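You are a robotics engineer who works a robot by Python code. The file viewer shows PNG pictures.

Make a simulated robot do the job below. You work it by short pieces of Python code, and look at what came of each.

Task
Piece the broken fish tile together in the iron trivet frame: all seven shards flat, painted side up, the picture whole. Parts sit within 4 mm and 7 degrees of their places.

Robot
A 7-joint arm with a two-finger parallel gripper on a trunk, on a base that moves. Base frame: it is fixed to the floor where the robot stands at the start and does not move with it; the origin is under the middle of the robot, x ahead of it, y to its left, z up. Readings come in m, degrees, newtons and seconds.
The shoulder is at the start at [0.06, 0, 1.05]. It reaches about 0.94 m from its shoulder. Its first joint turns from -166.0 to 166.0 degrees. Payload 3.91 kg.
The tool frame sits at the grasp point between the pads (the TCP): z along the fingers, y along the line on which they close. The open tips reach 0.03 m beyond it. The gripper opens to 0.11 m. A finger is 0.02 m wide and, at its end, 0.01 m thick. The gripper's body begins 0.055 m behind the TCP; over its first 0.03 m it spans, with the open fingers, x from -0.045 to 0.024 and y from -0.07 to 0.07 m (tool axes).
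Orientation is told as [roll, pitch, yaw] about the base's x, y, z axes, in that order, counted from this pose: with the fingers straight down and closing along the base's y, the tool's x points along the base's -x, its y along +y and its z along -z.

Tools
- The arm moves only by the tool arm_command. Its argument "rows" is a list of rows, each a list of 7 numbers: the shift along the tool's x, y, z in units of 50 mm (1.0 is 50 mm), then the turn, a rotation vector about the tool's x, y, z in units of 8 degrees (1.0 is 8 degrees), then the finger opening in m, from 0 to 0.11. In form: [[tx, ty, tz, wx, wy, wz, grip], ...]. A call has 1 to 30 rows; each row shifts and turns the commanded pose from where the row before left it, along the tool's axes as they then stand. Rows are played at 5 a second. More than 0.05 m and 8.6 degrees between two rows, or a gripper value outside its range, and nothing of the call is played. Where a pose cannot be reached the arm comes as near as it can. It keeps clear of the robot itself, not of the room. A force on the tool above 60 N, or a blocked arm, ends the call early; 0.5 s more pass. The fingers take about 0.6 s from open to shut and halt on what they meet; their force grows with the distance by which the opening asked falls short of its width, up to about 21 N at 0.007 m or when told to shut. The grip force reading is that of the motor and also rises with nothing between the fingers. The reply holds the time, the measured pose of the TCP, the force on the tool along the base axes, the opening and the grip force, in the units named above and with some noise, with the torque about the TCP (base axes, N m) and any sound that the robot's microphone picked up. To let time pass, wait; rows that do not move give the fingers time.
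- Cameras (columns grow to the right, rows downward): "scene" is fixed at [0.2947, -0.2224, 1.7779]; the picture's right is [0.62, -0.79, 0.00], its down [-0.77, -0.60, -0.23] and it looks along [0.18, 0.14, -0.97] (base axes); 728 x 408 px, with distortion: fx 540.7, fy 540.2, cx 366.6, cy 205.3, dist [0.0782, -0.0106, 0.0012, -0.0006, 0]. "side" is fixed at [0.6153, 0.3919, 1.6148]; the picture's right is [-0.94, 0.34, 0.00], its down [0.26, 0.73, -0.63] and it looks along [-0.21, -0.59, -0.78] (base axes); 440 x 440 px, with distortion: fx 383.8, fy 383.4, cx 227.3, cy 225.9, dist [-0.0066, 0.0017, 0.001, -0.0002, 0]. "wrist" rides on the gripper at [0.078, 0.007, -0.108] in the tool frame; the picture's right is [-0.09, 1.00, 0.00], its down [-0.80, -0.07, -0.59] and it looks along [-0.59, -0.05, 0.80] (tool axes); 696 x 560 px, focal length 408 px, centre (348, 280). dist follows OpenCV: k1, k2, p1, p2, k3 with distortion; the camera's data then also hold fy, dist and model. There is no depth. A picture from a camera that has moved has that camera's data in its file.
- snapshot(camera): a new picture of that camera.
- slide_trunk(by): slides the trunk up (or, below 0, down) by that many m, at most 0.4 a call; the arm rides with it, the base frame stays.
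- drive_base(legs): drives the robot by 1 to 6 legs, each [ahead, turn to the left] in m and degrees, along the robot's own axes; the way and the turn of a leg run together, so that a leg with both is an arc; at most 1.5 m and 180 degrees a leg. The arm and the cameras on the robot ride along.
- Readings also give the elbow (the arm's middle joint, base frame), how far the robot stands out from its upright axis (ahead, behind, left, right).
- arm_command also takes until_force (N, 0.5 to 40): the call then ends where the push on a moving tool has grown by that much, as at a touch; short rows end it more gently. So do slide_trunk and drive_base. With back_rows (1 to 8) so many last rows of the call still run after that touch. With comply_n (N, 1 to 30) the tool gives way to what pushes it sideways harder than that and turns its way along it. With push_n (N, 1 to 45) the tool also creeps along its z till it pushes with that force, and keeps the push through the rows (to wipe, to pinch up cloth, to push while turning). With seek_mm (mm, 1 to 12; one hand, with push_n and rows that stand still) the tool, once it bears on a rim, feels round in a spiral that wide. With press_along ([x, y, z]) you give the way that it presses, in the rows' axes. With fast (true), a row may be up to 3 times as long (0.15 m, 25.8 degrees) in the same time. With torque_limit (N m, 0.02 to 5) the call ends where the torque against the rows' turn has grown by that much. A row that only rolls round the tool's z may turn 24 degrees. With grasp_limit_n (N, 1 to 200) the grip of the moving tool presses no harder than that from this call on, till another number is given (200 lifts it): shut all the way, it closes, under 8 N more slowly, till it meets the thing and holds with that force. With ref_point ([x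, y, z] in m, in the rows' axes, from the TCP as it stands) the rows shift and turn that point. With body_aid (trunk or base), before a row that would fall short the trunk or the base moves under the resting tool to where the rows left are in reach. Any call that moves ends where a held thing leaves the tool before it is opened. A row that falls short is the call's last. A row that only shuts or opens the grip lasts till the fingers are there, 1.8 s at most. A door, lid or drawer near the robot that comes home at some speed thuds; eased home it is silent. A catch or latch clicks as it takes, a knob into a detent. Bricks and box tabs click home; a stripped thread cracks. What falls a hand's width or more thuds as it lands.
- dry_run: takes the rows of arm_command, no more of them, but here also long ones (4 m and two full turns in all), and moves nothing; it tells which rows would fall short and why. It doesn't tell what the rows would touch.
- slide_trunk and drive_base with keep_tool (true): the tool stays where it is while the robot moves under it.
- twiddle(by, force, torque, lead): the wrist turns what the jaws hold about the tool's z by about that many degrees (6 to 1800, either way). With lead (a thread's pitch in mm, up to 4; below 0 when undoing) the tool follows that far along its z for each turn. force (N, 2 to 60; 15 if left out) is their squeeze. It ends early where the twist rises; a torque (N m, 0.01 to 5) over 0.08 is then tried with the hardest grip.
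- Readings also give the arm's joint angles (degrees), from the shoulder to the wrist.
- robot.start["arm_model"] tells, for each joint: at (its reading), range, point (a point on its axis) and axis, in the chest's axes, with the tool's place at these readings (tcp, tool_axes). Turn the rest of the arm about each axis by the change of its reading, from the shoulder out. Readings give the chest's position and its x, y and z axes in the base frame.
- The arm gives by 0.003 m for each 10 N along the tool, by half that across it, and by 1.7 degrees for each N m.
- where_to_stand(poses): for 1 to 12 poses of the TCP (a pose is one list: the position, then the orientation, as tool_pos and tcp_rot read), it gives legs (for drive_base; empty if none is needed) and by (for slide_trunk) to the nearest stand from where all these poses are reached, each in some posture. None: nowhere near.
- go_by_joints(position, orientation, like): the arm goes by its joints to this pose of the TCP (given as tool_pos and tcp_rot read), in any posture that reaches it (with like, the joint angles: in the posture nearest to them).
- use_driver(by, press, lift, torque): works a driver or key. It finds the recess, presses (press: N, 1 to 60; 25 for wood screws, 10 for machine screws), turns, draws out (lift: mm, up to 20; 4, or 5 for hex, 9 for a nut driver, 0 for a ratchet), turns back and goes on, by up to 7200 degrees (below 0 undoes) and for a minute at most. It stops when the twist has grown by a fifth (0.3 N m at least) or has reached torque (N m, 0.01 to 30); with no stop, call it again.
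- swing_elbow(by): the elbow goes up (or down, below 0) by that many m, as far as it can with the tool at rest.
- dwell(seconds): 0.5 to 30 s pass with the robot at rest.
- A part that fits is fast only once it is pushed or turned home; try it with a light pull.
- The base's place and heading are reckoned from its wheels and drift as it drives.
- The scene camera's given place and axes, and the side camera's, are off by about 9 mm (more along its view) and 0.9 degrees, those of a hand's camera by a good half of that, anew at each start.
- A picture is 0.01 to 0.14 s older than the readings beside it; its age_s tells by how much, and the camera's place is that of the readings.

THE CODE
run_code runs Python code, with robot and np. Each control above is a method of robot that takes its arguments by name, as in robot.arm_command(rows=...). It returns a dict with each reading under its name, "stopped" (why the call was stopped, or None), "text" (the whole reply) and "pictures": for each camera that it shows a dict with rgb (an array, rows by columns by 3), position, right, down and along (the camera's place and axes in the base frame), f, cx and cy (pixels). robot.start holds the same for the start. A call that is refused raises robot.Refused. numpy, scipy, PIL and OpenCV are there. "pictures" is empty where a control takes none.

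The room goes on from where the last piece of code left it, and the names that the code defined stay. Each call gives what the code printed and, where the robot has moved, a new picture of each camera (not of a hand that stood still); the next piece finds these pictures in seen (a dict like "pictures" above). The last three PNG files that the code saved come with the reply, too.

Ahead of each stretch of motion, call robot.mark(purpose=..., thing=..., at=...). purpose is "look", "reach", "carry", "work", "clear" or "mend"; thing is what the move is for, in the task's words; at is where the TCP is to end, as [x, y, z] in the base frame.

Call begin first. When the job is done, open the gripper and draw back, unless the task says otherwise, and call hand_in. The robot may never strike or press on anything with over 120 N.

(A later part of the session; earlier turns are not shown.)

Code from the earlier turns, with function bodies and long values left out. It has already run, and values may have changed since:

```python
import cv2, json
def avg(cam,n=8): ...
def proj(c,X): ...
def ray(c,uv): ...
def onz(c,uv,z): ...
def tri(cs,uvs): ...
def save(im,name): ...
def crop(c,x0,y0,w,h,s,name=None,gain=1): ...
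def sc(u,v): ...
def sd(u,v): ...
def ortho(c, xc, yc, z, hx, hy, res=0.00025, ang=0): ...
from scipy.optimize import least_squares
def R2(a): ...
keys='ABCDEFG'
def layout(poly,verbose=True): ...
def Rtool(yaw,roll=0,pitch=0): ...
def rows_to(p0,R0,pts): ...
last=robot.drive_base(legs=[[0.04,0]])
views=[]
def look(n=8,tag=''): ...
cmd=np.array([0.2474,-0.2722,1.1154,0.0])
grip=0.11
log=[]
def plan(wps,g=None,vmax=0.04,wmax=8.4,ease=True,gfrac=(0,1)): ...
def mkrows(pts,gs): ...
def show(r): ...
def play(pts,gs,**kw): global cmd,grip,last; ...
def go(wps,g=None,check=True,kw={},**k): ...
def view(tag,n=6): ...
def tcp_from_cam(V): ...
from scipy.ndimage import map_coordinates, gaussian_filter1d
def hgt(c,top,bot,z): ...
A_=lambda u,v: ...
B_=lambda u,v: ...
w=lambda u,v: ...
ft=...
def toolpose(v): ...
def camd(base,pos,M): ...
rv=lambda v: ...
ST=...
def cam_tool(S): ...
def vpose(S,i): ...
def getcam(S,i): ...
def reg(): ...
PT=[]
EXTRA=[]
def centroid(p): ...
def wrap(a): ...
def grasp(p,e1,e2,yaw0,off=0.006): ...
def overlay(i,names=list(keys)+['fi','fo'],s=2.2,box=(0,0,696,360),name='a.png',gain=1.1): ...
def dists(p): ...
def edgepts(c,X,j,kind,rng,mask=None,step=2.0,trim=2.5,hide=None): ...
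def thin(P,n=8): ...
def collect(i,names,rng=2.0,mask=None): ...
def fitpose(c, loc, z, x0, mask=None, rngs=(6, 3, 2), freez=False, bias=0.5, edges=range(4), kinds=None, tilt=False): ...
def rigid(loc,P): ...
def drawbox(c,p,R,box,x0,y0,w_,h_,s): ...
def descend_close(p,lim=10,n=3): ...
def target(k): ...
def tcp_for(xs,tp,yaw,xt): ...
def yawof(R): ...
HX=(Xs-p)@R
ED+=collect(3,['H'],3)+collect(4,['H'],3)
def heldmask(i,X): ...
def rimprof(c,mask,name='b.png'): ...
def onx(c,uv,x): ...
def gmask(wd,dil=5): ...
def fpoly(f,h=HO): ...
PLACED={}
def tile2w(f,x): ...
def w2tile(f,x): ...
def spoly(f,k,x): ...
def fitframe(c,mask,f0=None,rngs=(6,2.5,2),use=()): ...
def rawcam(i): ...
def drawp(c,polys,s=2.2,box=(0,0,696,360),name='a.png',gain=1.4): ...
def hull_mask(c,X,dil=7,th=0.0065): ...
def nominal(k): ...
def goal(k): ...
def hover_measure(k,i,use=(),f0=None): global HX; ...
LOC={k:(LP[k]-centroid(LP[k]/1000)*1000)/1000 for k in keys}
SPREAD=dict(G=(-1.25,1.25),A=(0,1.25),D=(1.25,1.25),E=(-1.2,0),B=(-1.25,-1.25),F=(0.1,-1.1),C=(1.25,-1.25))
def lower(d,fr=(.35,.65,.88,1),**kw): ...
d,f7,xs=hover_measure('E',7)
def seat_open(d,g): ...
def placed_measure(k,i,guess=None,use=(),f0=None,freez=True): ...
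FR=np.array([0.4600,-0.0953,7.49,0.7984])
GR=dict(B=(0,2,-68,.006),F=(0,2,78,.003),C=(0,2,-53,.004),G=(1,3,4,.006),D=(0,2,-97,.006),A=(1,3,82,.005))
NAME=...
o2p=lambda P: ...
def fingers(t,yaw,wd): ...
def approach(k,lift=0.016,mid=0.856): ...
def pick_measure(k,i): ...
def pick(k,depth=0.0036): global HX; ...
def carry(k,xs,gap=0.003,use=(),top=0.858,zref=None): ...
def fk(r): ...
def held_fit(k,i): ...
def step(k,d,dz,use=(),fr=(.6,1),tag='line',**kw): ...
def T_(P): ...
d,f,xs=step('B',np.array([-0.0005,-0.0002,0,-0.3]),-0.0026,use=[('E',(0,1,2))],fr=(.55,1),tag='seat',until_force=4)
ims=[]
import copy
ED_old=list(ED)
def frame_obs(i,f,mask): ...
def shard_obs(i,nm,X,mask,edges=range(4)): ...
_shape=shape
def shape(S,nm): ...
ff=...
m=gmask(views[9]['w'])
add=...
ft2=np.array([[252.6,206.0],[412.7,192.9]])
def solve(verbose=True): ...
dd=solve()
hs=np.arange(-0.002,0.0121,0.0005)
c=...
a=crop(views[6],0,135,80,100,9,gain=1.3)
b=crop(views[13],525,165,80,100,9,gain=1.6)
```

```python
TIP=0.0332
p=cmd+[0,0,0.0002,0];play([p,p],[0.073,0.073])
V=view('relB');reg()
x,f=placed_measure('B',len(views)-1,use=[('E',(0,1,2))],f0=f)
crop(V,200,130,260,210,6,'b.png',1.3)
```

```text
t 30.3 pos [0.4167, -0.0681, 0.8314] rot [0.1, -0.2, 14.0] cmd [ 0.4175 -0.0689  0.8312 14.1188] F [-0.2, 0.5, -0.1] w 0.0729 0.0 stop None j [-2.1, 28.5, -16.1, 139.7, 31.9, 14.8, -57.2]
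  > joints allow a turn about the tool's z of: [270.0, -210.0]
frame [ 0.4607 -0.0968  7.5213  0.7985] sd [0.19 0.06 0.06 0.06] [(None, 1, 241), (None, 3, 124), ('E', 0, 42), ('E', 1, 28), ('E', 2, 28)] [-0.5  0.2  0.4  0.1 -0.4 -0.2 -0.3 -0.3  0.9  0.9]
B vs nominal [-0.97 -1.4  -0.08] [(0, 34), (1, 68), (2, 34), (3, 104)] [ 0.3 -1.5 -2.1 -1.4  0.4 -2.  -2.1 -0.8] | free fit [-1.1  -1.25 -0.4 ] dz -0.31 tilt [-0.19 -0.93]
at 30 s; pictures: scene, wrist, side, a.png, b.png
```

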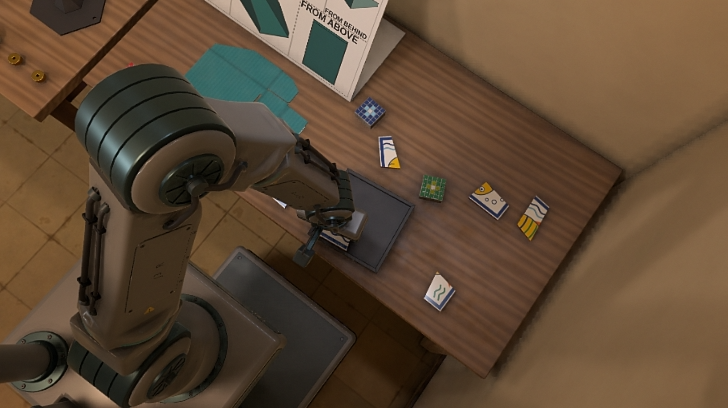

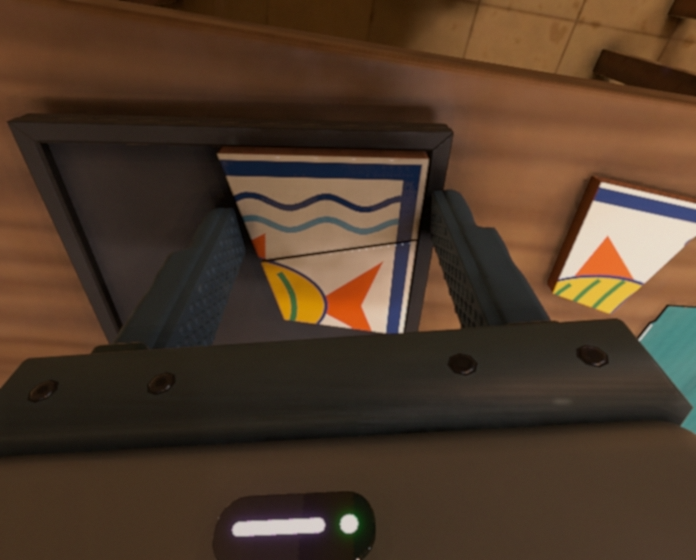

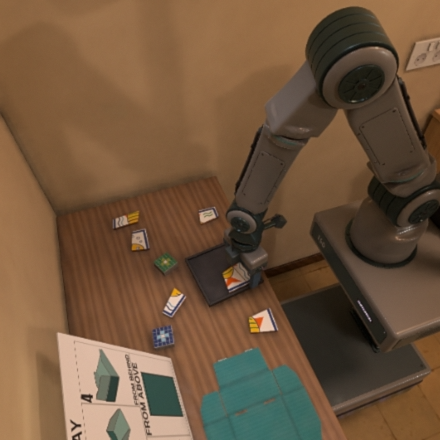

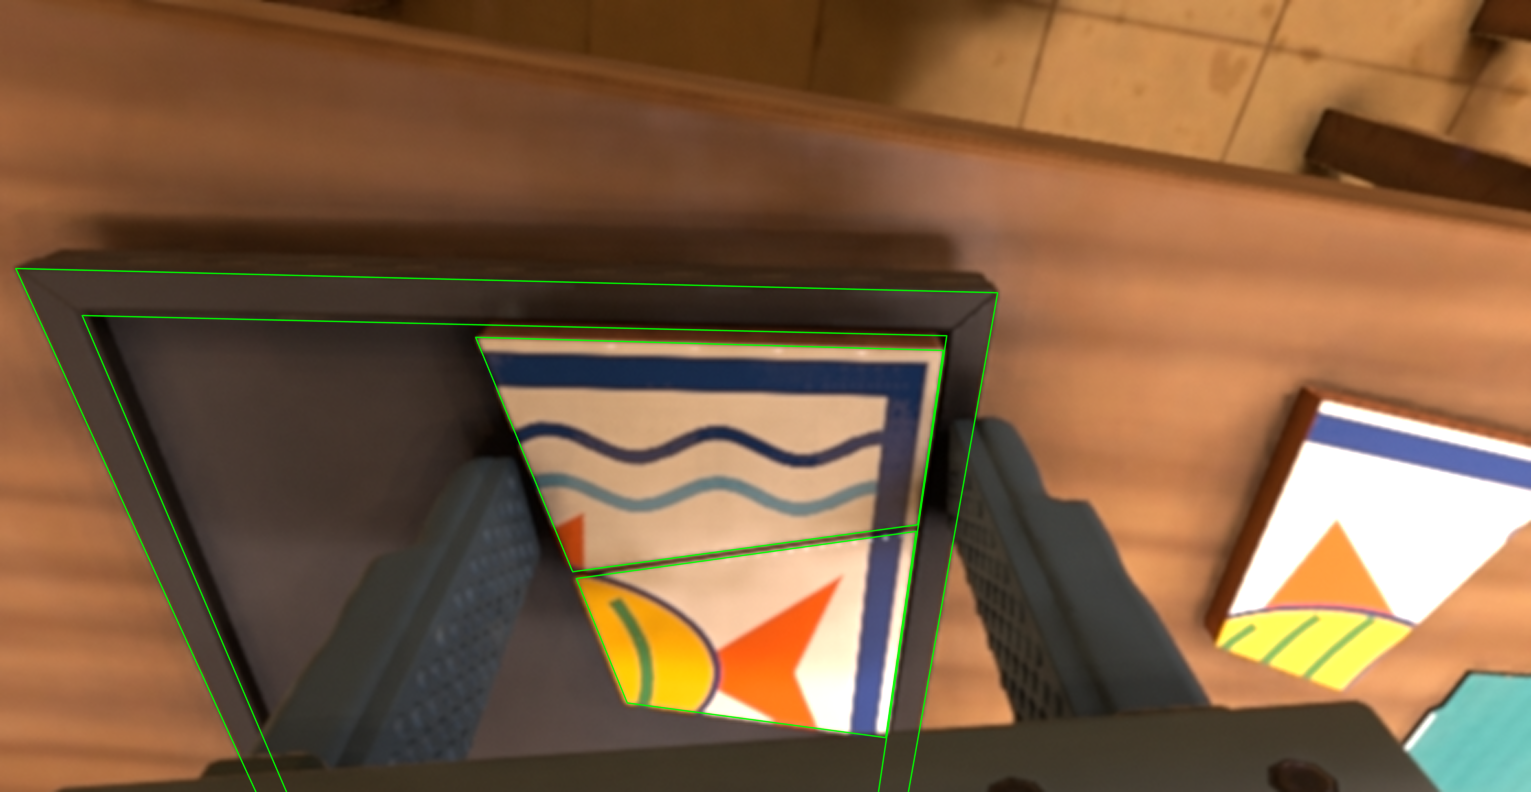

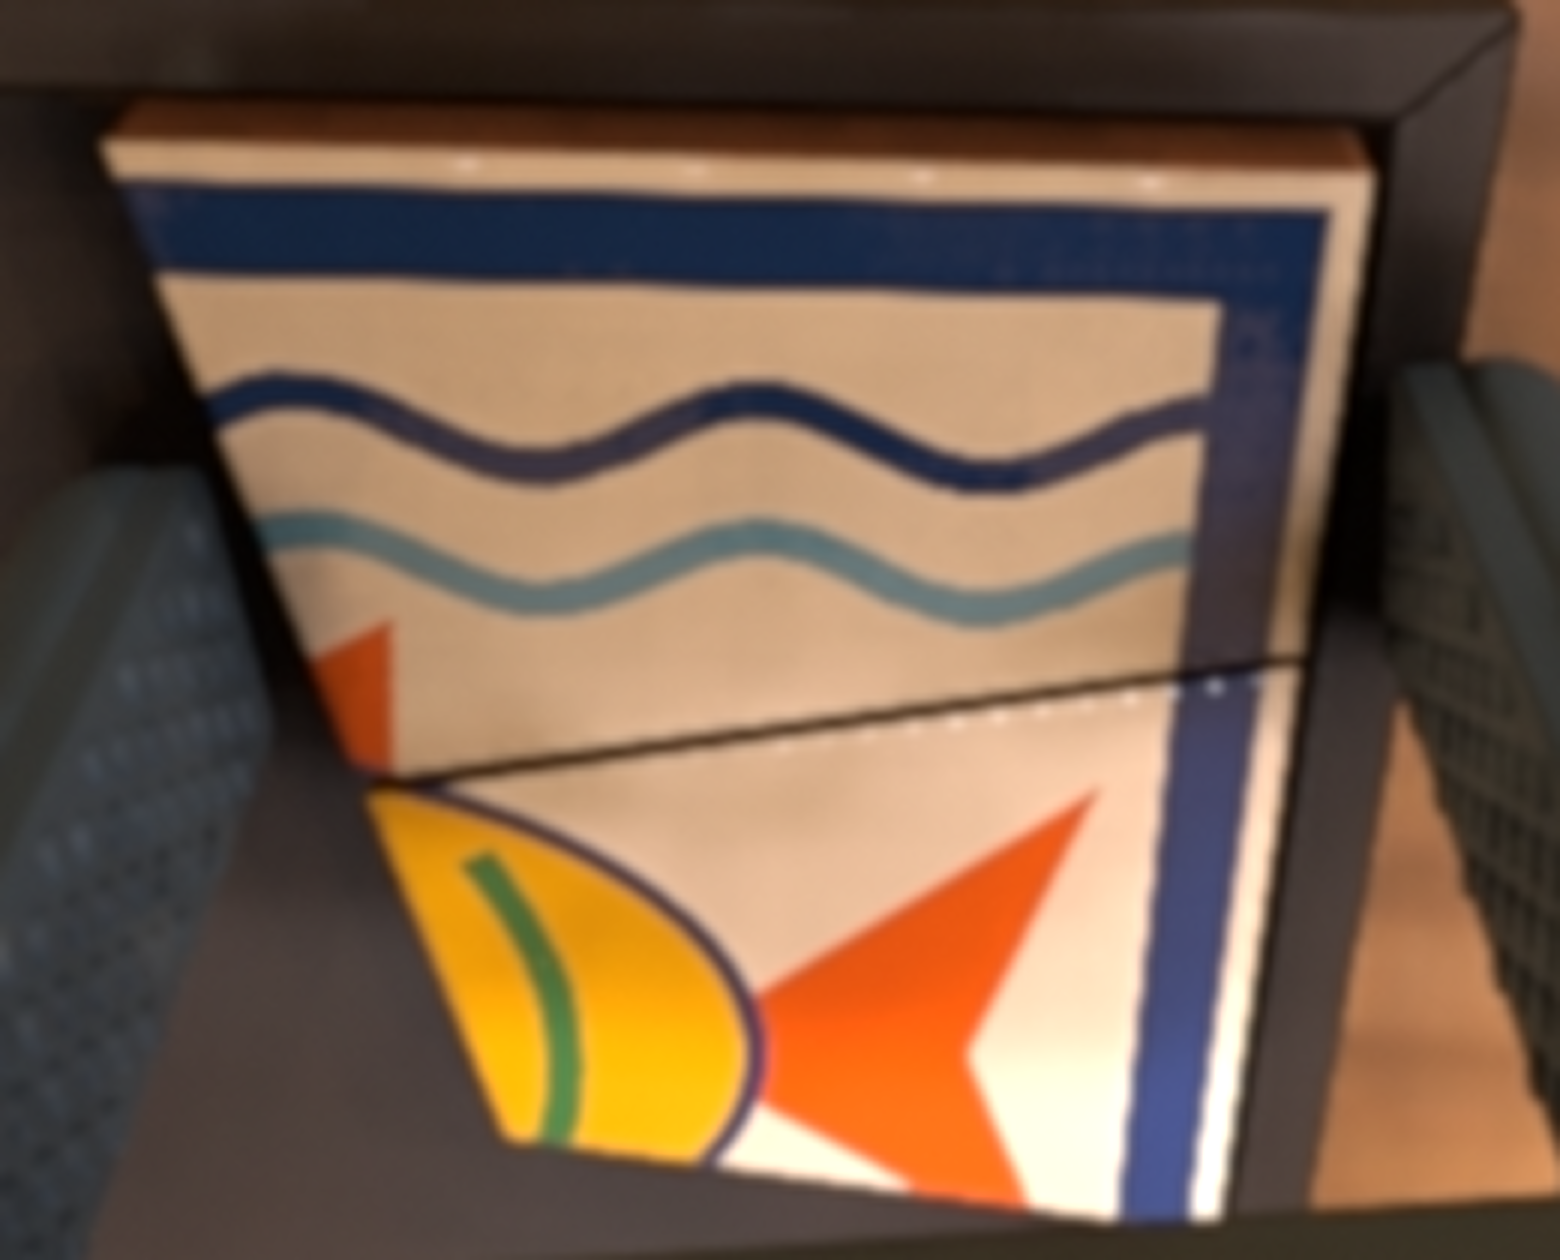

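```python
LP,lx=layout({k:shape(ST,k)[:,:2] for k in keys},False);LOC={k:(LP[k]-centroid(LP[k]/1000)*1000)/1000 for k in keys}
ct=cam_tool(ST);q=onx(ct,[[413,193.5],[432,191],[440,196],[452,228],[470,230],[482,258],[516,322]],0.0093);FO=np.c_[q[:,1]-0.029,q[:,2]];print(np.round(FO*1000,1).tolist())
PLACED['E'],_=placed_measure('E',8,f0=f7)
PLACED['B'],f=placed_measure('B',len(views)-1,use=[('E',(0,1,2))],f0=f)
FR=np.array([0.4605,-0.0965,7.52,0.7983])
for v in views[-3:]:print(np.round((v['pose'][0]-v['cmd'][:3])*1000,1),round(yawof(v['pose'][1])-v['cmd'][3],2))
BIAS=np.array([0.0003,-0.0003,0,0])
SPREAD.update(G=(-1.35,1.3),D=(1.35,1.3),C=(1.35,-1.3),A=(0,1.3),F=(0.1,-0.6))
GR.update(C=(1,3,-132,.008),F=(1,3,4,.005))
for k in 'GCDAF':print(k,grasp(shape(ST,k),*GR[k]))
def approach(k,lift=0.016,mid=0.856,hz=0.827):
    t,yaw,wd,_,_=grasp(shape(ST,k),*GR[k]);e=np.array([*t,hz,yaw])+BIAS;a=cmd.copy()
    w1=a+[0,0,lift,0];w2=a+(e-a)*.3;w2[2]=mid;w3=a+(e-a)*.8;w3[2]=mid-0.008
    pts,gs=plan([w1,w2,w3,e],g=round(wd+0.015,4),gfrac=(0.25,1))
    t_=robot.dry_run(rows=mkrows(pts,gs))['text'];assert 'every row' in t_,t_
    print(np.round(pts[:3]-a,4).tolist())
    robot.mark(purpose='reach',thing=NAME[k],at=[t[0],t[1],0.8145])
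    play(pts,gs);V=view('over'+k);reg();return pick_measure(k,len(views)-1)
def plan(wps,g=None,vmax=0.04,wmax=8.4,ease=True,gfrac=(0,1),_plan=plan,up=None):
    # as before, but a first waypoint straight above the hand gets a row of its own
    global cmd
    w0=np.array(wps[0],float)
    if len(wps)>1 and np.hypot(*(w0-cmd)[:2])<0.008 and w0[2]-cmd[2]>0.008:
        keep=cmd;cmd=w0
        try:pts,gs=_plan(wps[1:],g,vmax,wmax,ease,gfrac)
        finally:cmd=keep
        return np.vstack([w0,pts]),np.r_[grip,gs]
    return _plan(wps,g,vmax,wmax,ease,gfrac)
d,xs,Xs=approach('G')
```

```text
[[0.7, 30.8], [7.7, 31.6], [9.7, 27.0], [9.1, 4.1], [14.1, 2.0], [13.6, -13.3], [14.1, -39.3]]
frame [ 0.4602 -0.0957  7.5568  0.7985] sd [0.03 0.08 0.05 0.05] [(None, 0, 357), (None, 2, 294), (None, 3, 159)] [-0.5  0.4  0.3 -0.3  0.3 -0.3]
E vs nominal [-1.19 -0.11  0.06] [(0, 58), (1, 40), (2, 43), (3, 60)] [ 0.1  0.2  0.2  1.4  0.2 -0.5  0.9  0.5] | free fit [-1.02 -0.14  0.05] dz 0.33 tilt [ 0.02 -0.23]
frame [ 0.4608 -0.0968  7.5217  0.7985] sd [0.19 0.06 0.06 0.06] [(None, 1, 241), (None, 3, 125), ('E', 0, 43), ('E', 1, 29), ('E', 2, 28)] [-0.6  0.2  0.3  0.  -0.2 -0.  -0.2 -0.3  0.9  1.1]
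B vs nominal [-0.91 -1.39 -0.11] [(0, 34), (1, 67), (2, 33), (3, 104)] [ 1.3  1.3 -1.  -0.4  1.2  1.3 -0.  -0.5] | free fit [-0.94 -1.51 -0.19] dz 0.26 tilt [-0.33 -0.27]
[-0.3  0.2  0.2] 0.1
[-0.5  0.2  0.5] -0.1
[-0.9  0.6  0.5] -0.11
G (array([ 0.43235394, -0.29246938]), np.float64(4.242278850274374), np.float64(0.04191974427236933), np.float64(10.333592082650606), [[np.float64(-26.7), np.float64(20.4)], [np.float64(-38.7), np.float64(17.1)]])
C (array([ 0.60466848, -0.04826684]), np.float64(-133.43775247777637), np.float64(0.031349553295827545), np.float64(10.321320705706034), [[np.float64(-43.2), np.float64(25.6)], [np.float64(-33.7), np.float64(27.7)]])
D (array([ 0.63898917, -0.27475973]), np.float64(-97.51015401458756), np.float64(0.041329907553156596), np.float64(10.057000261227154), [[np.float64(-37.4), np.float64(24.8)], [np.float64(-41.1), np.float64(27.9)]])
A (array([0.4198922 , 0.05296977]), np.float64(81.73258564763381), np.float64(0.058041369312672675), np.float64(9.388469335045343), [[np.float64(-26.7), np.float64(8.0)], [np.float64(-34.4), np.float64(22.4)]])
F (array([ 0.66791043, -0.34909285]), np.float64(4.349407644753001), np.float64(0.03376331371384339), np.float64(2.93671910446447), [[np.float64(-47.5), np.float64(28.7)], [np.float64(-33.6), np.float64(35.4)]])
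[[0.0, 0.0, 0.016, 0.0], [0.0013, -0.0185, 0.0197, -0.817], [0.0036, -0.0525, 0.0242, -2.3169]]
t 32.6 pos [0.4321, -0.2945, 0.8258] rot [0.1, -0.2, 4.5] cmd [ 0.4327 -0.2928  0.827   4.2423] F [-0.7, 0.0, 0.4] w 0.0567 0.1 stop None j [24.0, 38.9, -21.5, 117.6, 29.1, 28.6, -71.6]
  > joints allow a turn about the tool's z of: [280.0, -180.0]
shift from model [ 0.79 -1.43 -0.01 -0.09] [(0, 35), (1, 50), (2, 48), (3, 38)] [-0.5 -0.4  0.   0.9 -0.2 -0.5  1.2 -0.5] delta (tips to top) [  0.49   1.07 -10.57  -0.15]
at 33 s; pictures: scene, wrist, side, a.png
```

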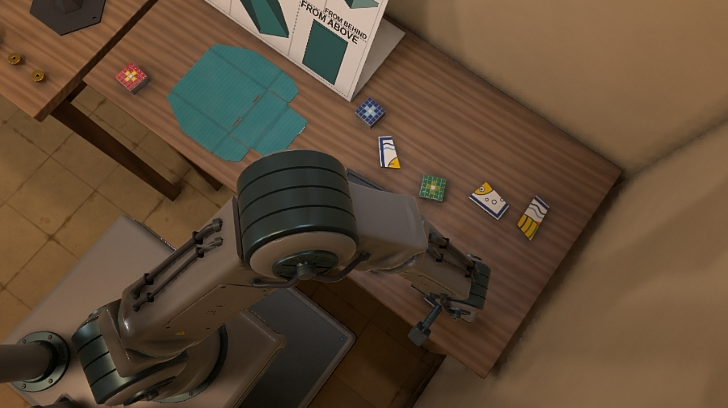

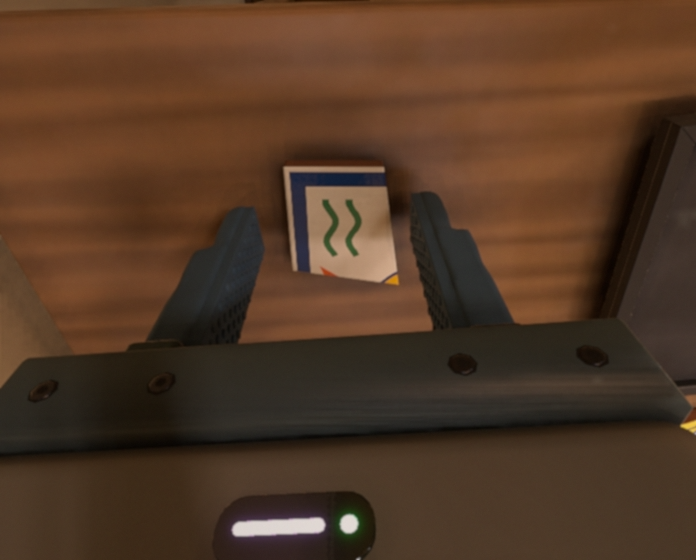

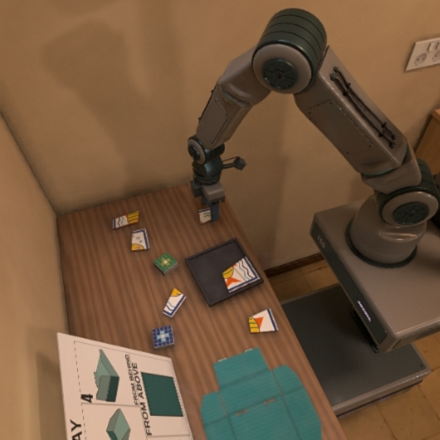

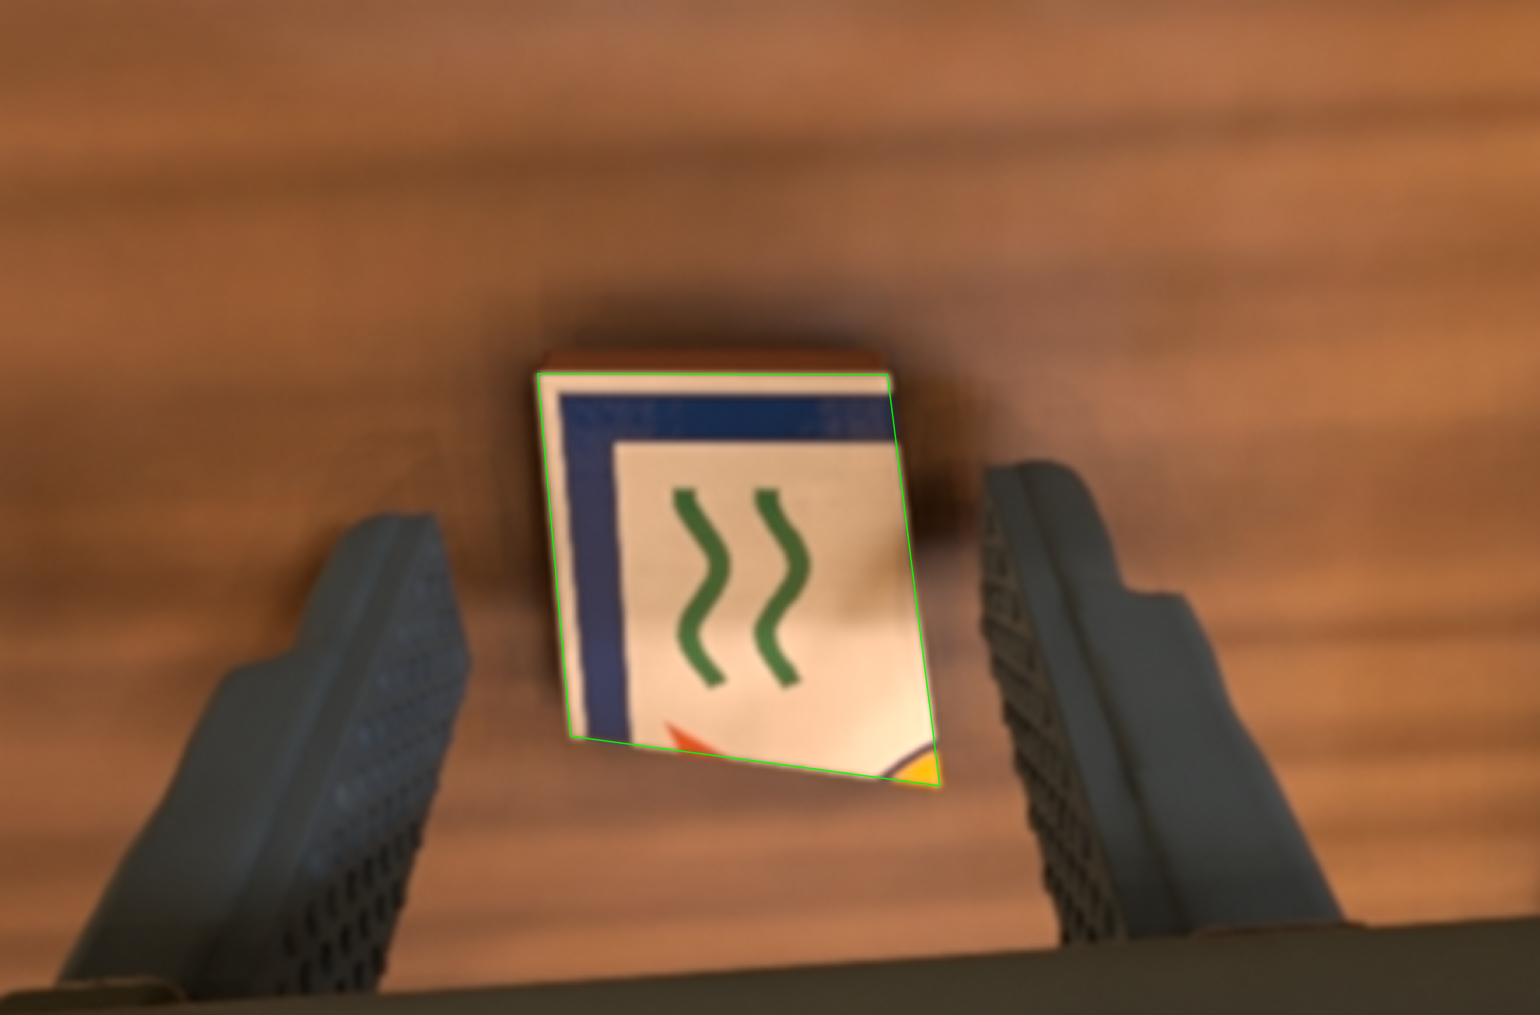

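```python
xs=pick('G',0.0019)
```

```text
shift from model [ 0.79 -1.43 -0.01 -0.09] [(0, 35), (1, 50), (2, 48), (3, 38)] [-0.5 -0.4  0.   0.9 -0.2 -0.5  1.2 -0.5] delta (tips to top) [  0.49   1.07 -10.57  -0.15]
t 34.9 pos [0.4327, -0.2922, 0.8139] rot [-0.1, -0.2, 4.0] cmd [ 0.4331 -0.2917  0.8145  4.0897] F [0.5, -0.4, -0.7] w 0.0417 10.3 stop None j [24.6, 40.3, -20.3, 117.6, 30.1, 27.0, -71.7]
  > joints allow a turn about the tool's z of: [280.0, -180.0]
depth 1.94 tilt [-0.51  0.42] [(0, 36), (1, 19), (2, 51), (3, 12)] [-0.5 -1.   0.1  1.4  0.4 -1.6  1.   0.5]
at 35 s; pictures: scene, wrist, side, a.png
```

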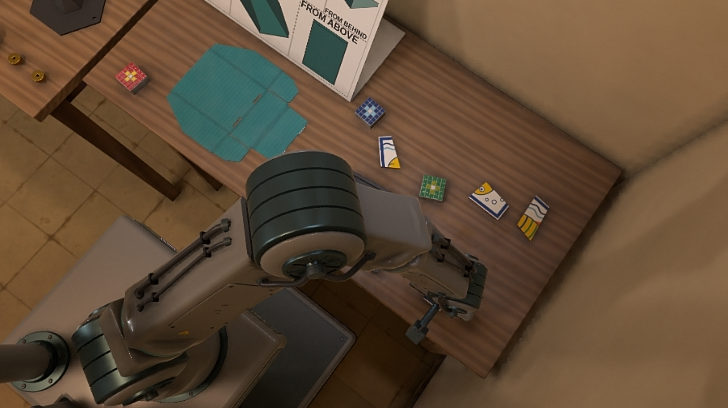

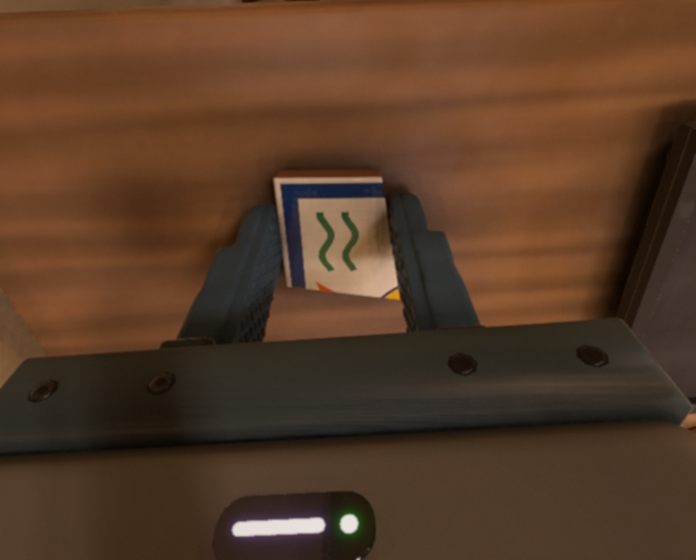

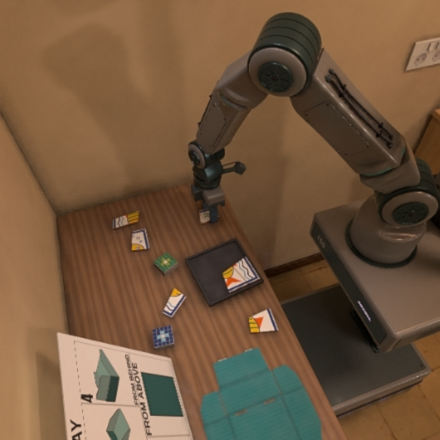

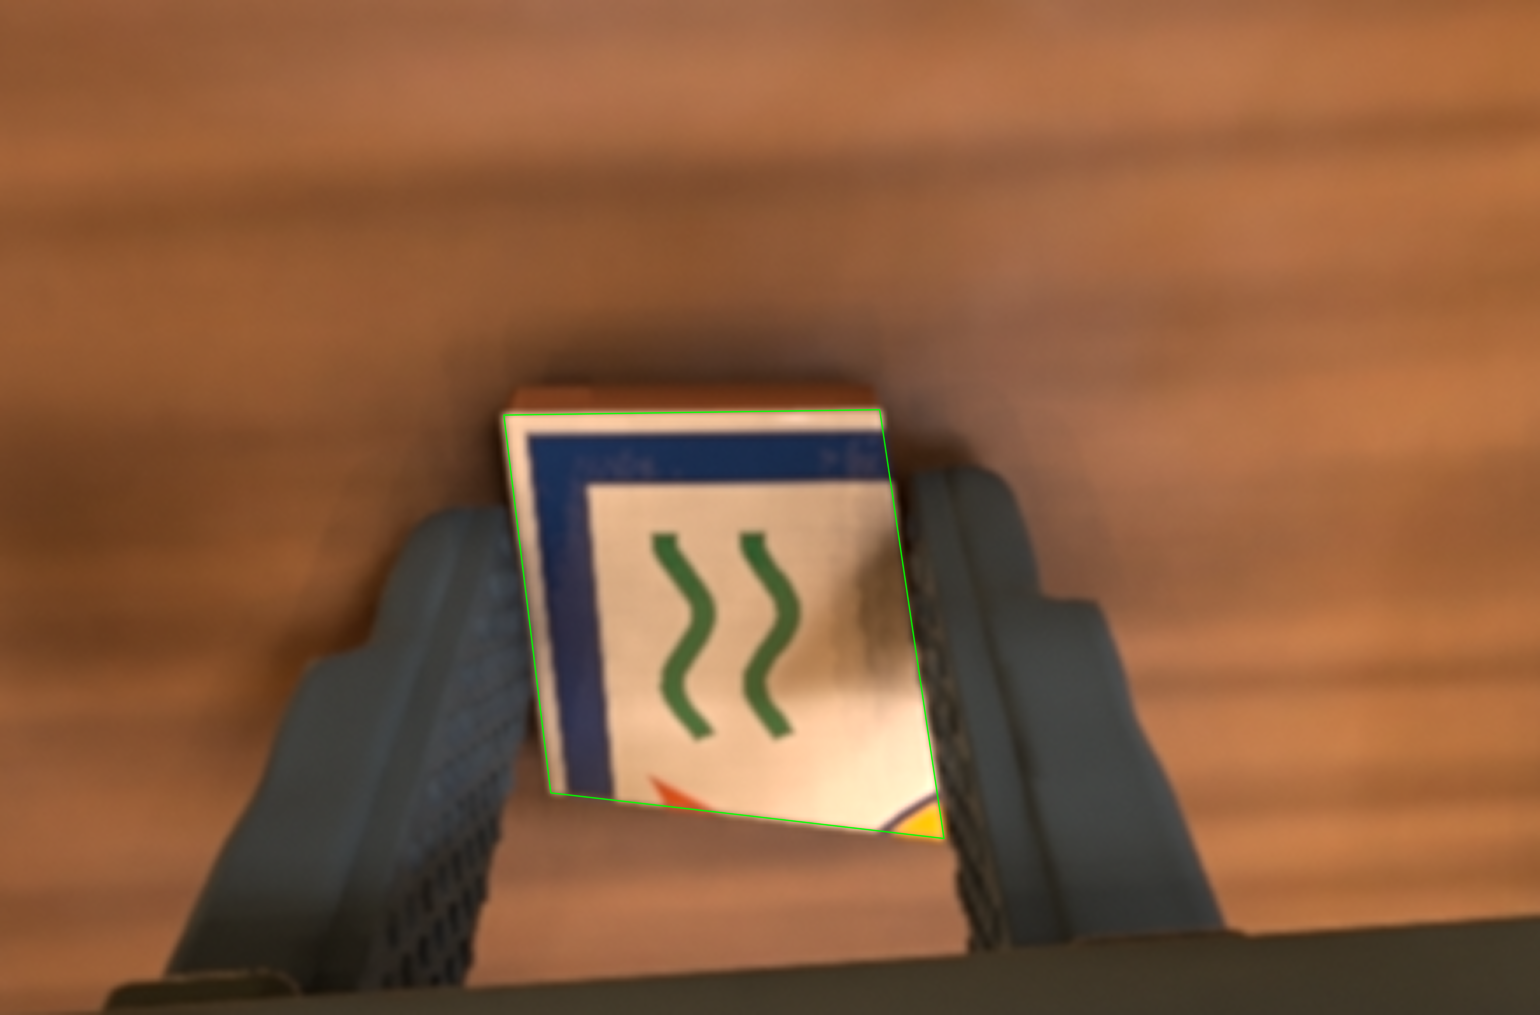

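```python
d,f,xs=carry('G',xs,gap=0.002,use=[('E',(0,2,3)),('B',(0,1,2,3))])
```

```text
t 39.8 pos [0.5017, -0.0441, 0.8398] rot [0.1, -0.1, -167.8] cmd [   0.5013   -0.0455    0.8404 -167.9066] F [-0.9, 0.1, -0.9] w 0.0415 10.3 stop None j [-40.4, 50.2, -58.5, 125.2, 65.9, 45.8, 104.6]
  > joints allow a turn about the tool's z of: [70.0, -360.0]
held [  0.4944  -0.0466 -82.5243   0.8117] [(0, 21), (1, 21), (2, 46), (3, 20)] [-1.  -0.1 -0.1  1.   0.1 -0.9  2.  -1.1] tilt [0.33 0.1 ] slip mm [-0.07 -0.09  0.05] depth 1.89
frame [ 0.4605 -0.0962  7.4483  0.7984] sd [1.98 0.27 0.06 0.07] [(None, 1, 189), (None, 3, 88), ('E', 0, 22)] [ 0.2 -0.3  0.   0.1 -0.2 -0.2]
now vs nominal [-1.9   1.91  0.03] delta to seat (mm,deg) [-0.53 -0.62 -9.29 -0.03] tips above rim 11.4
at 40 s; pictures: scene, wrist, side, a.png
```

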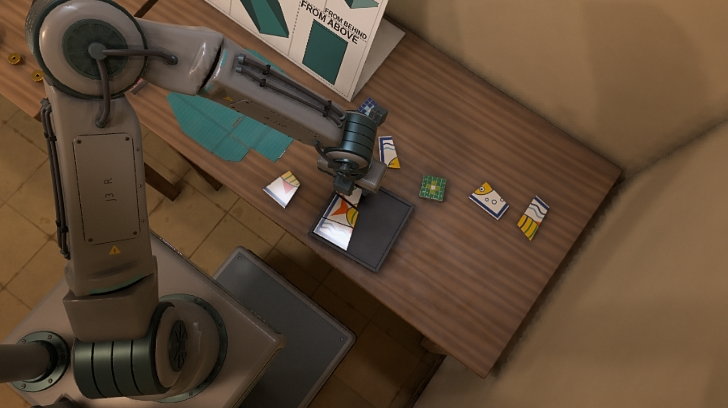

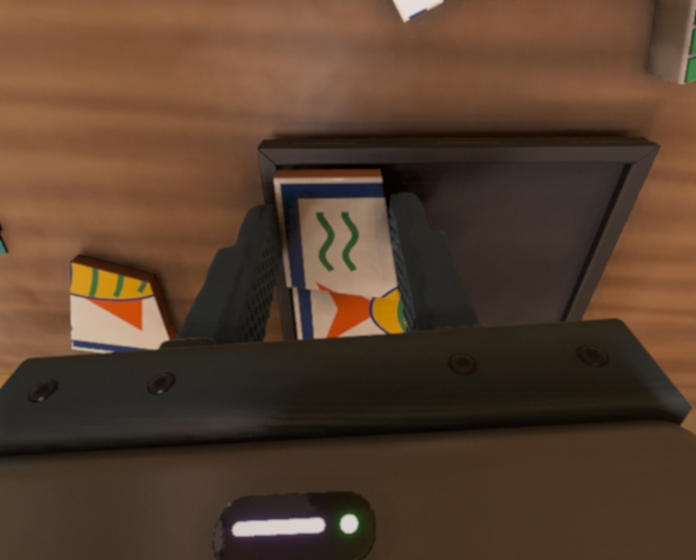

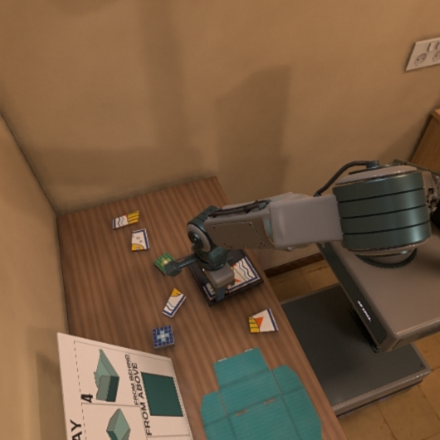

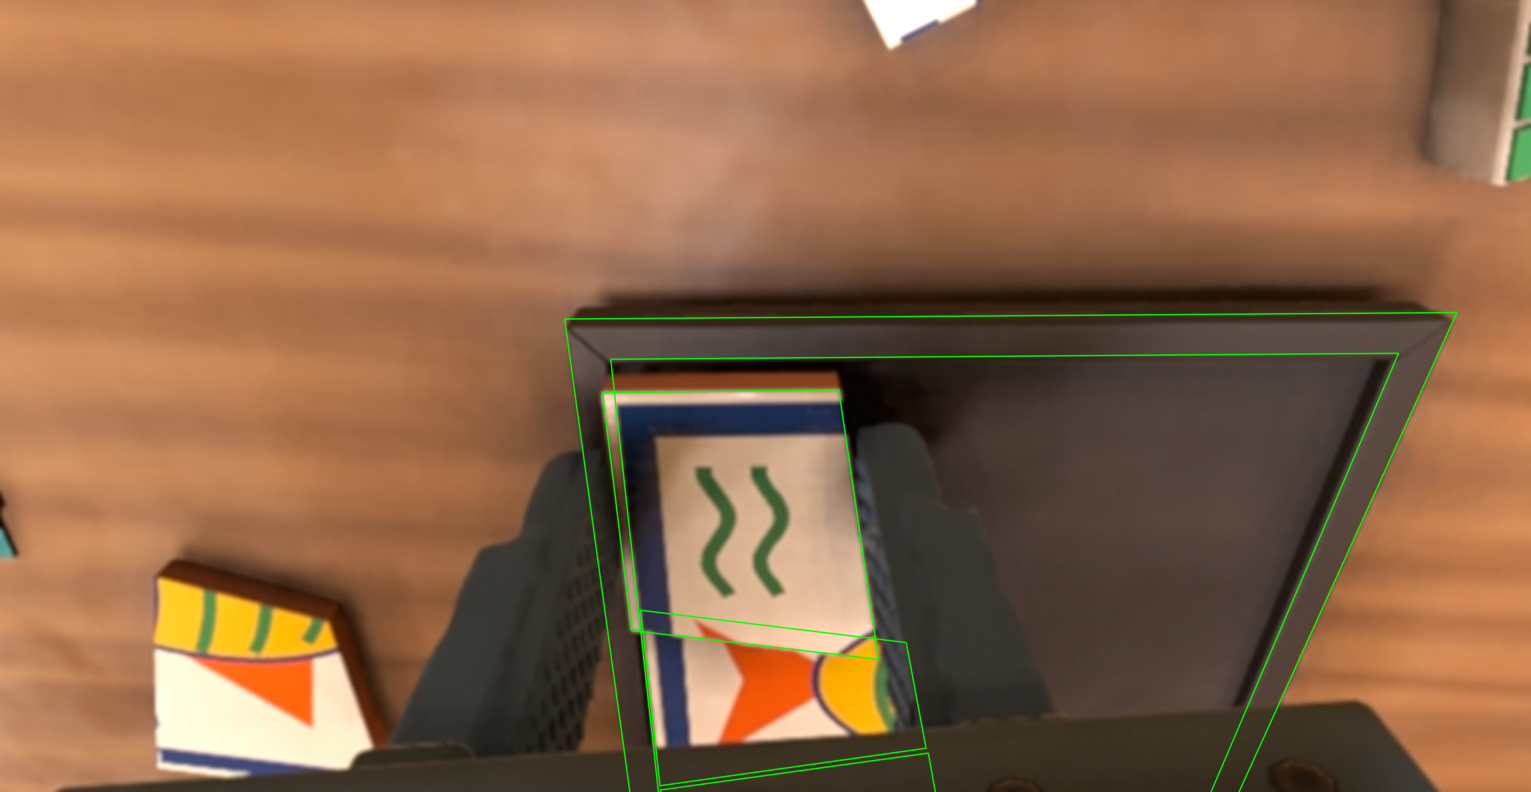

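```python
NB=0.0
def fitframe(c,mask,f0=None,rngs=(6,2.5,2),use=(),near=True):
    f0=FR.copy() if f0 is None else f0;x=f0.copy()
    cb=dict(c);cb['rgb']=np.repeat(c['rgb'][...,2:3],3,2)
    for rng in rngs:
        X=fpoly(x);obs=[]
        for j in range(4):
            mid=(X[j]+X[(j+1)%4])/2;o=mid-X.mean(0);o/=np.linalg.norm(o);dv=c['position']-mid;face=(dv@o)/dv[2]
            if face<=0.02:T=thin(edgepts(c,X,j,'wood',rng,mask,step=1.));b=0;s0=.15
            elif face>0.15 and near is not None:T=thin(edgepts(cb,X,j,'dark',rng,mask,step=1.,trim=8));b=NB;s0=.3 if near else 50
            else:continue
            if T is not None and T[1]>=6:obs.append((None,j,T[0],np.hypot(s0,(T[2]+.2)/np.sqrt(T[1]/4)),T[1],b))
        for k,js in use:
            for j in js:
                T=thin(edgepts(c,spoly(x,k,PLACED[k]),j,'shard',min(rng,3),mask))
                if T is not None and T[1]>=5:obs.append((k,j,T[0],np.hypot(.4,(T[2]+.2)/np.sqrt(T[1]/2)),T[1],.5))
        def f(x,raw=False):
            r=[]
            for k,j,uv,sg,_,b in obs:
                q=proj(c,fpoly(x) if k is None else spoly(x,k,PLACED[k]));a=q[j];e=q[(j+1)%4]-a;e=e/np.hypot(*e);r+=list(((uv-a)@[e[1],-e[0]]-b)/(1 if raw else sg))
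            return np.array(r+list((x-f0)/[.002,.002,.4,.0015]))
        s=least_squares(f,x,x_scale=[.001,.001,.3,.001],loss='soft_l1',f_scale=2);x=s.x
    print('frame',np.round(x,4),'sd',np.round(np.sqrt(np.diag(np.linalg.inv(s.jac.T@s.jac)))*[1e3,1e3,1,1e3],2),[(o[0],o[1],o[4]) for o in obs],'px',np.round(f(x,True)[:-4],1))
    return x
for i in(12,15):
    c=rawcam(i);m=gmask(views[i]['w'])|hull_mask(c,spoly(FR,'B',PLACED['B'])+[0,0,0.009*(i==12)],9)
    fitframe(c,m,use=[('E',(0,1,2))],near=False)
NB=-0.3
d,f,xs=hover_measure('G',len(views)-1,use=[('E',(0,2,3))],f0=FR)
```

```text
frame [ 0.4619 -0.0969  7.6105  0.7985] sd [0.19 0.06 0.06 0.07] [(None, 1, 241), (None, 2, 267), (None, 3, 120), ('E', 0, 38), ('E', 1, 34), ('E', 2, 22)] px [-0.1  0.  -0.5 -0.1  0.  -0.  -0.   0.  -0.  -0.1  0.2  0.2]
frame [ 0.4608 -0.0968  7.5231  0.7985] sd [0.19 0.06 0.06 0.06] [(None, 1, 241), (None, 2, 321), (None, 3, 126), ('E', 0, 44), ('E', 1, 29), ('E', 2, 29)] px [-0.1  0.  -0.2 -0.   0.1  0.  -0.1 -0.  -0.1 -0.1  0.4  0.5]
held [  0.4944  -0.0466 -82.5243   0.8117] [(0, 21), (1, 21), (2, 46), (3, 20)] [-1.  -0.1 -0.1  1.   0.1 -0.9  2.  -1.1] tilt [0.33 0.1 ] slip mm [-0.07 -0.09  0.05] depth 1.89
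frame [ 0.4592 -0.0964  7.454   0.7985] sd [0.08 0.05 0.06 0.07] [(None, 0, 348), (None, 1, 187), (None, 3, 90), ('E', 0, 22)] px [-0.   0.   0.  -0.1  0.   0.  -0.1 -0.1]
now vs nominal [-1.9   3.21  0.02] delta to seat (mm,deg) [-1.83 -0.79 -9.29 -0.02] tips above rim 11.4
at 40 s; pictures: a.png
```

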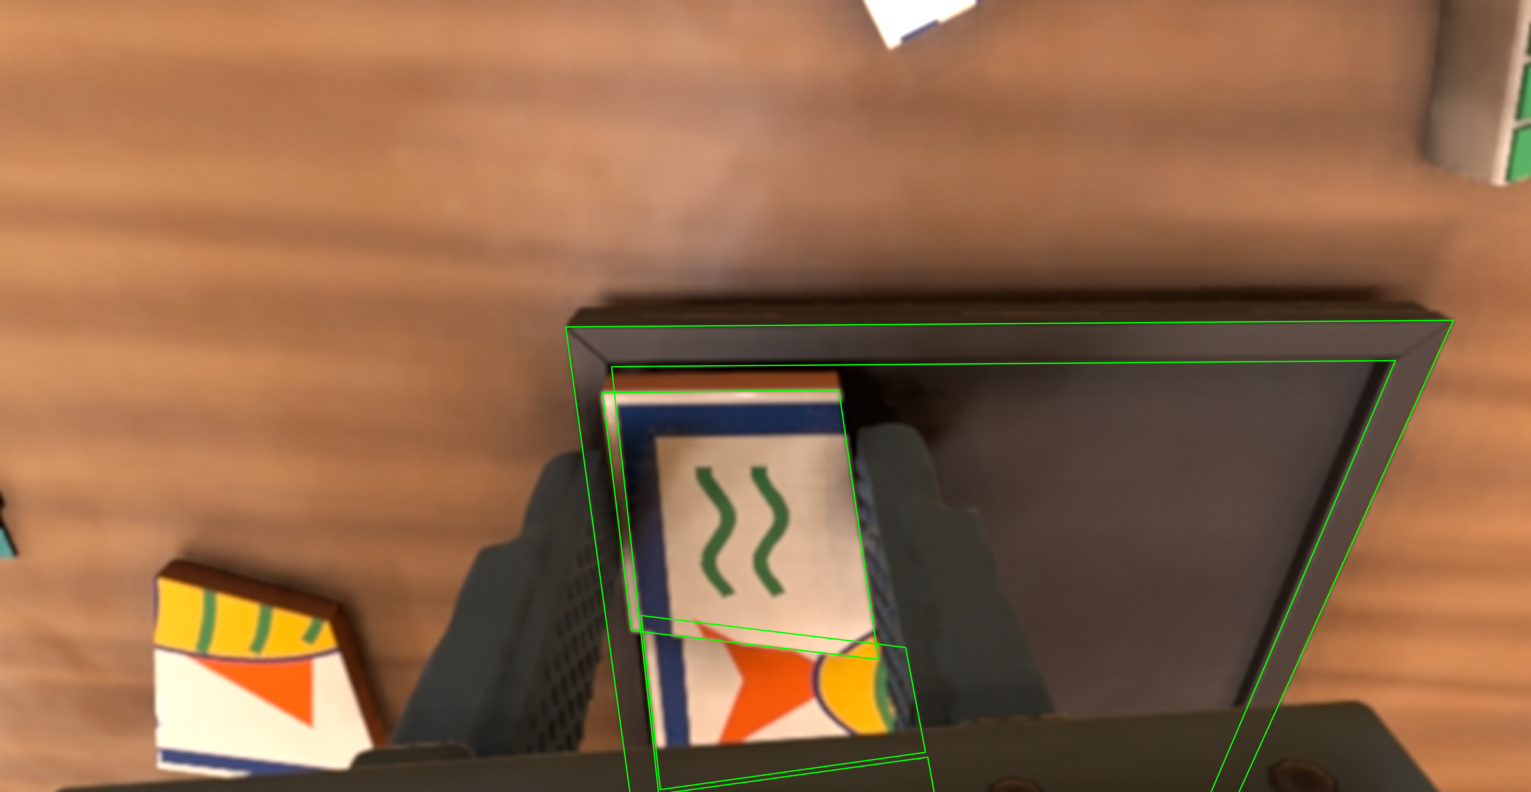

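```python
UG=[('E',(0,2,3))]
d,f,xs=step('G',d,-0.0046,use=UG,fr=(.15,.6,1))
```

```text
t 40.8 pos [0.4994, -0.0458, 0.8346] rot [0.1, -0.1, -167.4] cmd [   0.4995   -0.0463    0.8358 -167.9283] F [0.4, 0.3, -0.9] w 0.0415 10.2 stop None j [-39.9, 50.3, -57.8, 125.6, 66.6, 45.1, 103.6]
  > joints allow a turn about the tool's z of: [70.0, -360.0]
held [  0.492   -0.048  -82.2531   0.8072] [(0, 16), (1, 21), (2, 45), (3, 20)] [-0.4 -0.7 -0.1  1.  -0.2 -0.6  1.9 -1.1] tilt [ 0.31 -0.07] slip mm [-0.04 -0.09 -0.  ] depth 1.94
frame [ 0.4591 -0.0971  7.6304  0.7981] sd [0.08 0.05 0.06 0.07] [(None, 0, 375), (None, 1, 187), (None, 3, 81), ('E', 0, 23)] px [-0.   0.   0.1 -0.1 -0.   0.  -0.1 -0.1]
now vs nominal [-1.35  1.02  0.12] delta to seat (mm,deg) [ 0.28  0.02 -5.13 -0.12] tips above rim 7.18
at 41 s; pictures: scene, wrist, side, a.png
```

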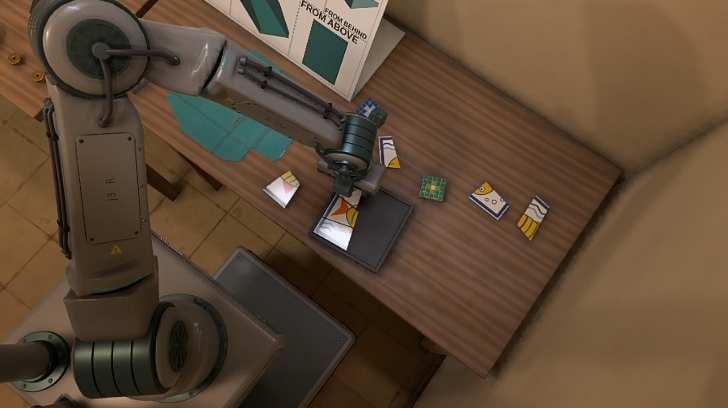

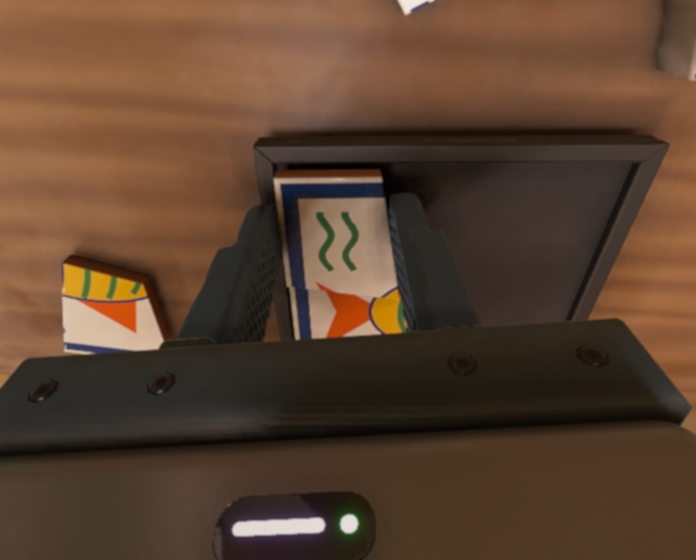

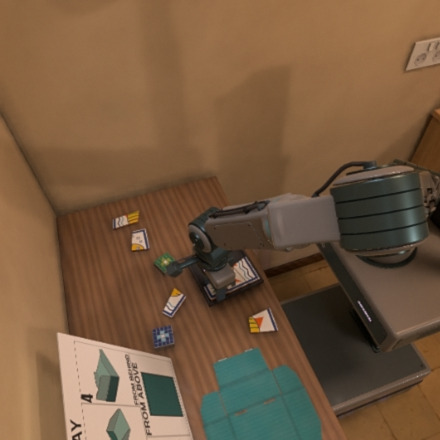

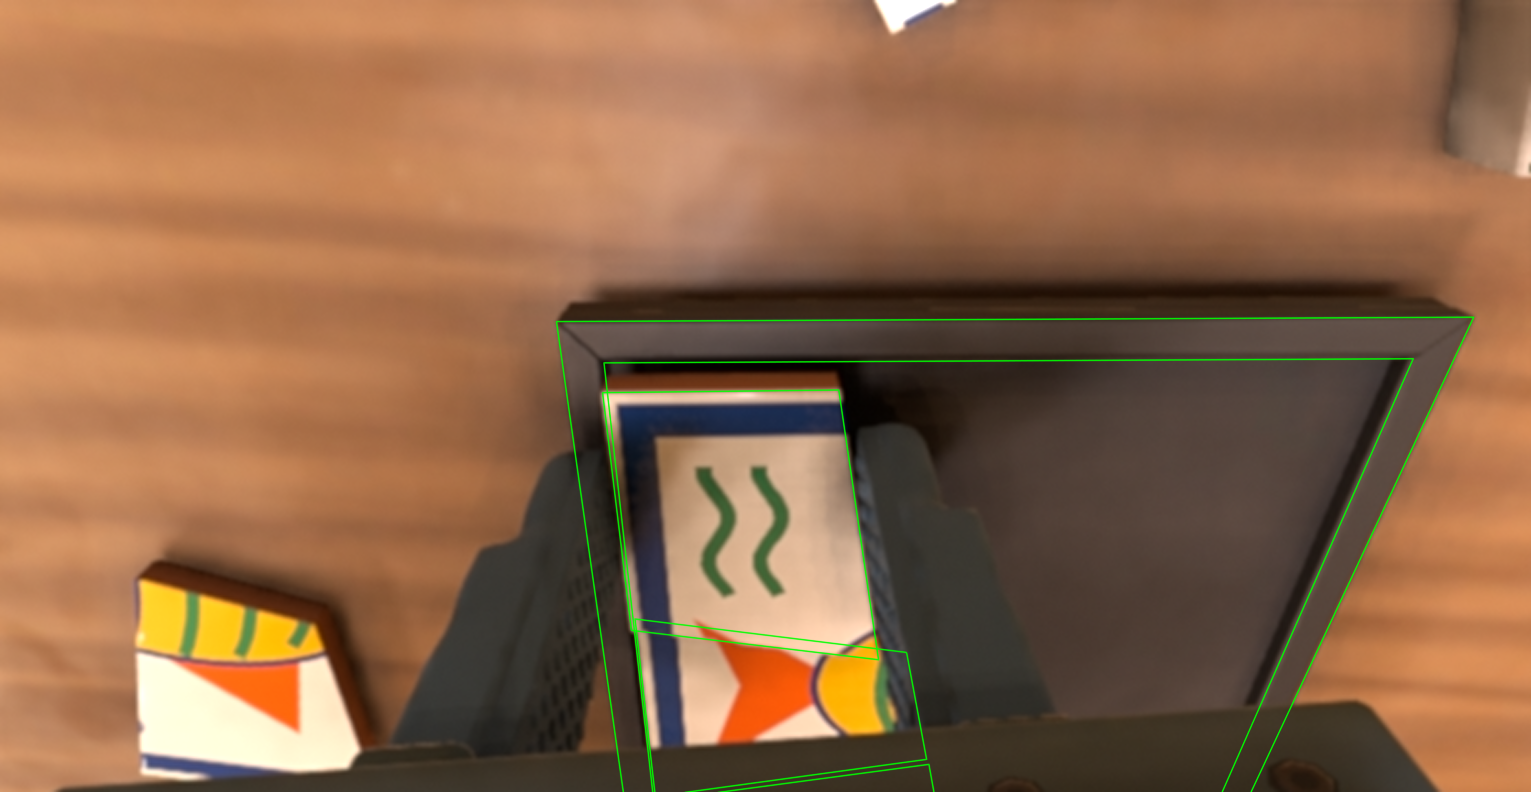

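```python
def release(k,d,dz,use,extra=0.007):
    w=views[-1]['w'];dd=np.array([d[0],d[1],dz,d[3]])
    pts=[cmd+dd*[1,1,.6,1],cmd+dd,cmd+dd];play(pts,[grip,grip,round(w+extra,4)])
    V=view('rel'+k);reg();x,ff=placed_measure(k,len(views)-1,use=use,f0=f);PLACED[k]=x
    crop(V,200,130,260,210,5,'b.png',1.3);return ff
f=release('G',d*[.7,1,1,1],-0.0035,UG)
```

```text
t 41.7 pos [0.498, -0.0455, 0.8317] rot [0.0, 0.0, -167.9] cmd [   0.4997   -0.0463    0.8323 -168.0449] F [-0.5, -0.8, 0.7] w 0.0487 0.1 stop None j [-39.5, 50.7, -57.2, 125.7, 67.4, 44.7, 103.3]
  > joints allow a turn about the tool's z of: [70.0, -360.0]
frame [ 0.4586 -0.0951  7.5264  0.7991] sd [0.08 0.05 0.06 0.07] [(None, 0, 406), (None, 1, 188), (None, 3, 99), ('E', 0, 25)] px [-0.1  0.1  0.1 -0.1  0.   0.  -0.2 -0.3]
G vs nominal [-1.56  1.26 -0.09] [(0, 41), (1, 42), (2, 51), (3, 52)] [-0.7 -0.3  2.   1.2 -0.7 -0.4  2.7  0.3] | free fit [-1.51  1.58 -0.32] dz 0.61 tilt [0.52 0.49]
at 42 s; pictures: scene, wrist, side, a.png, b.png
```

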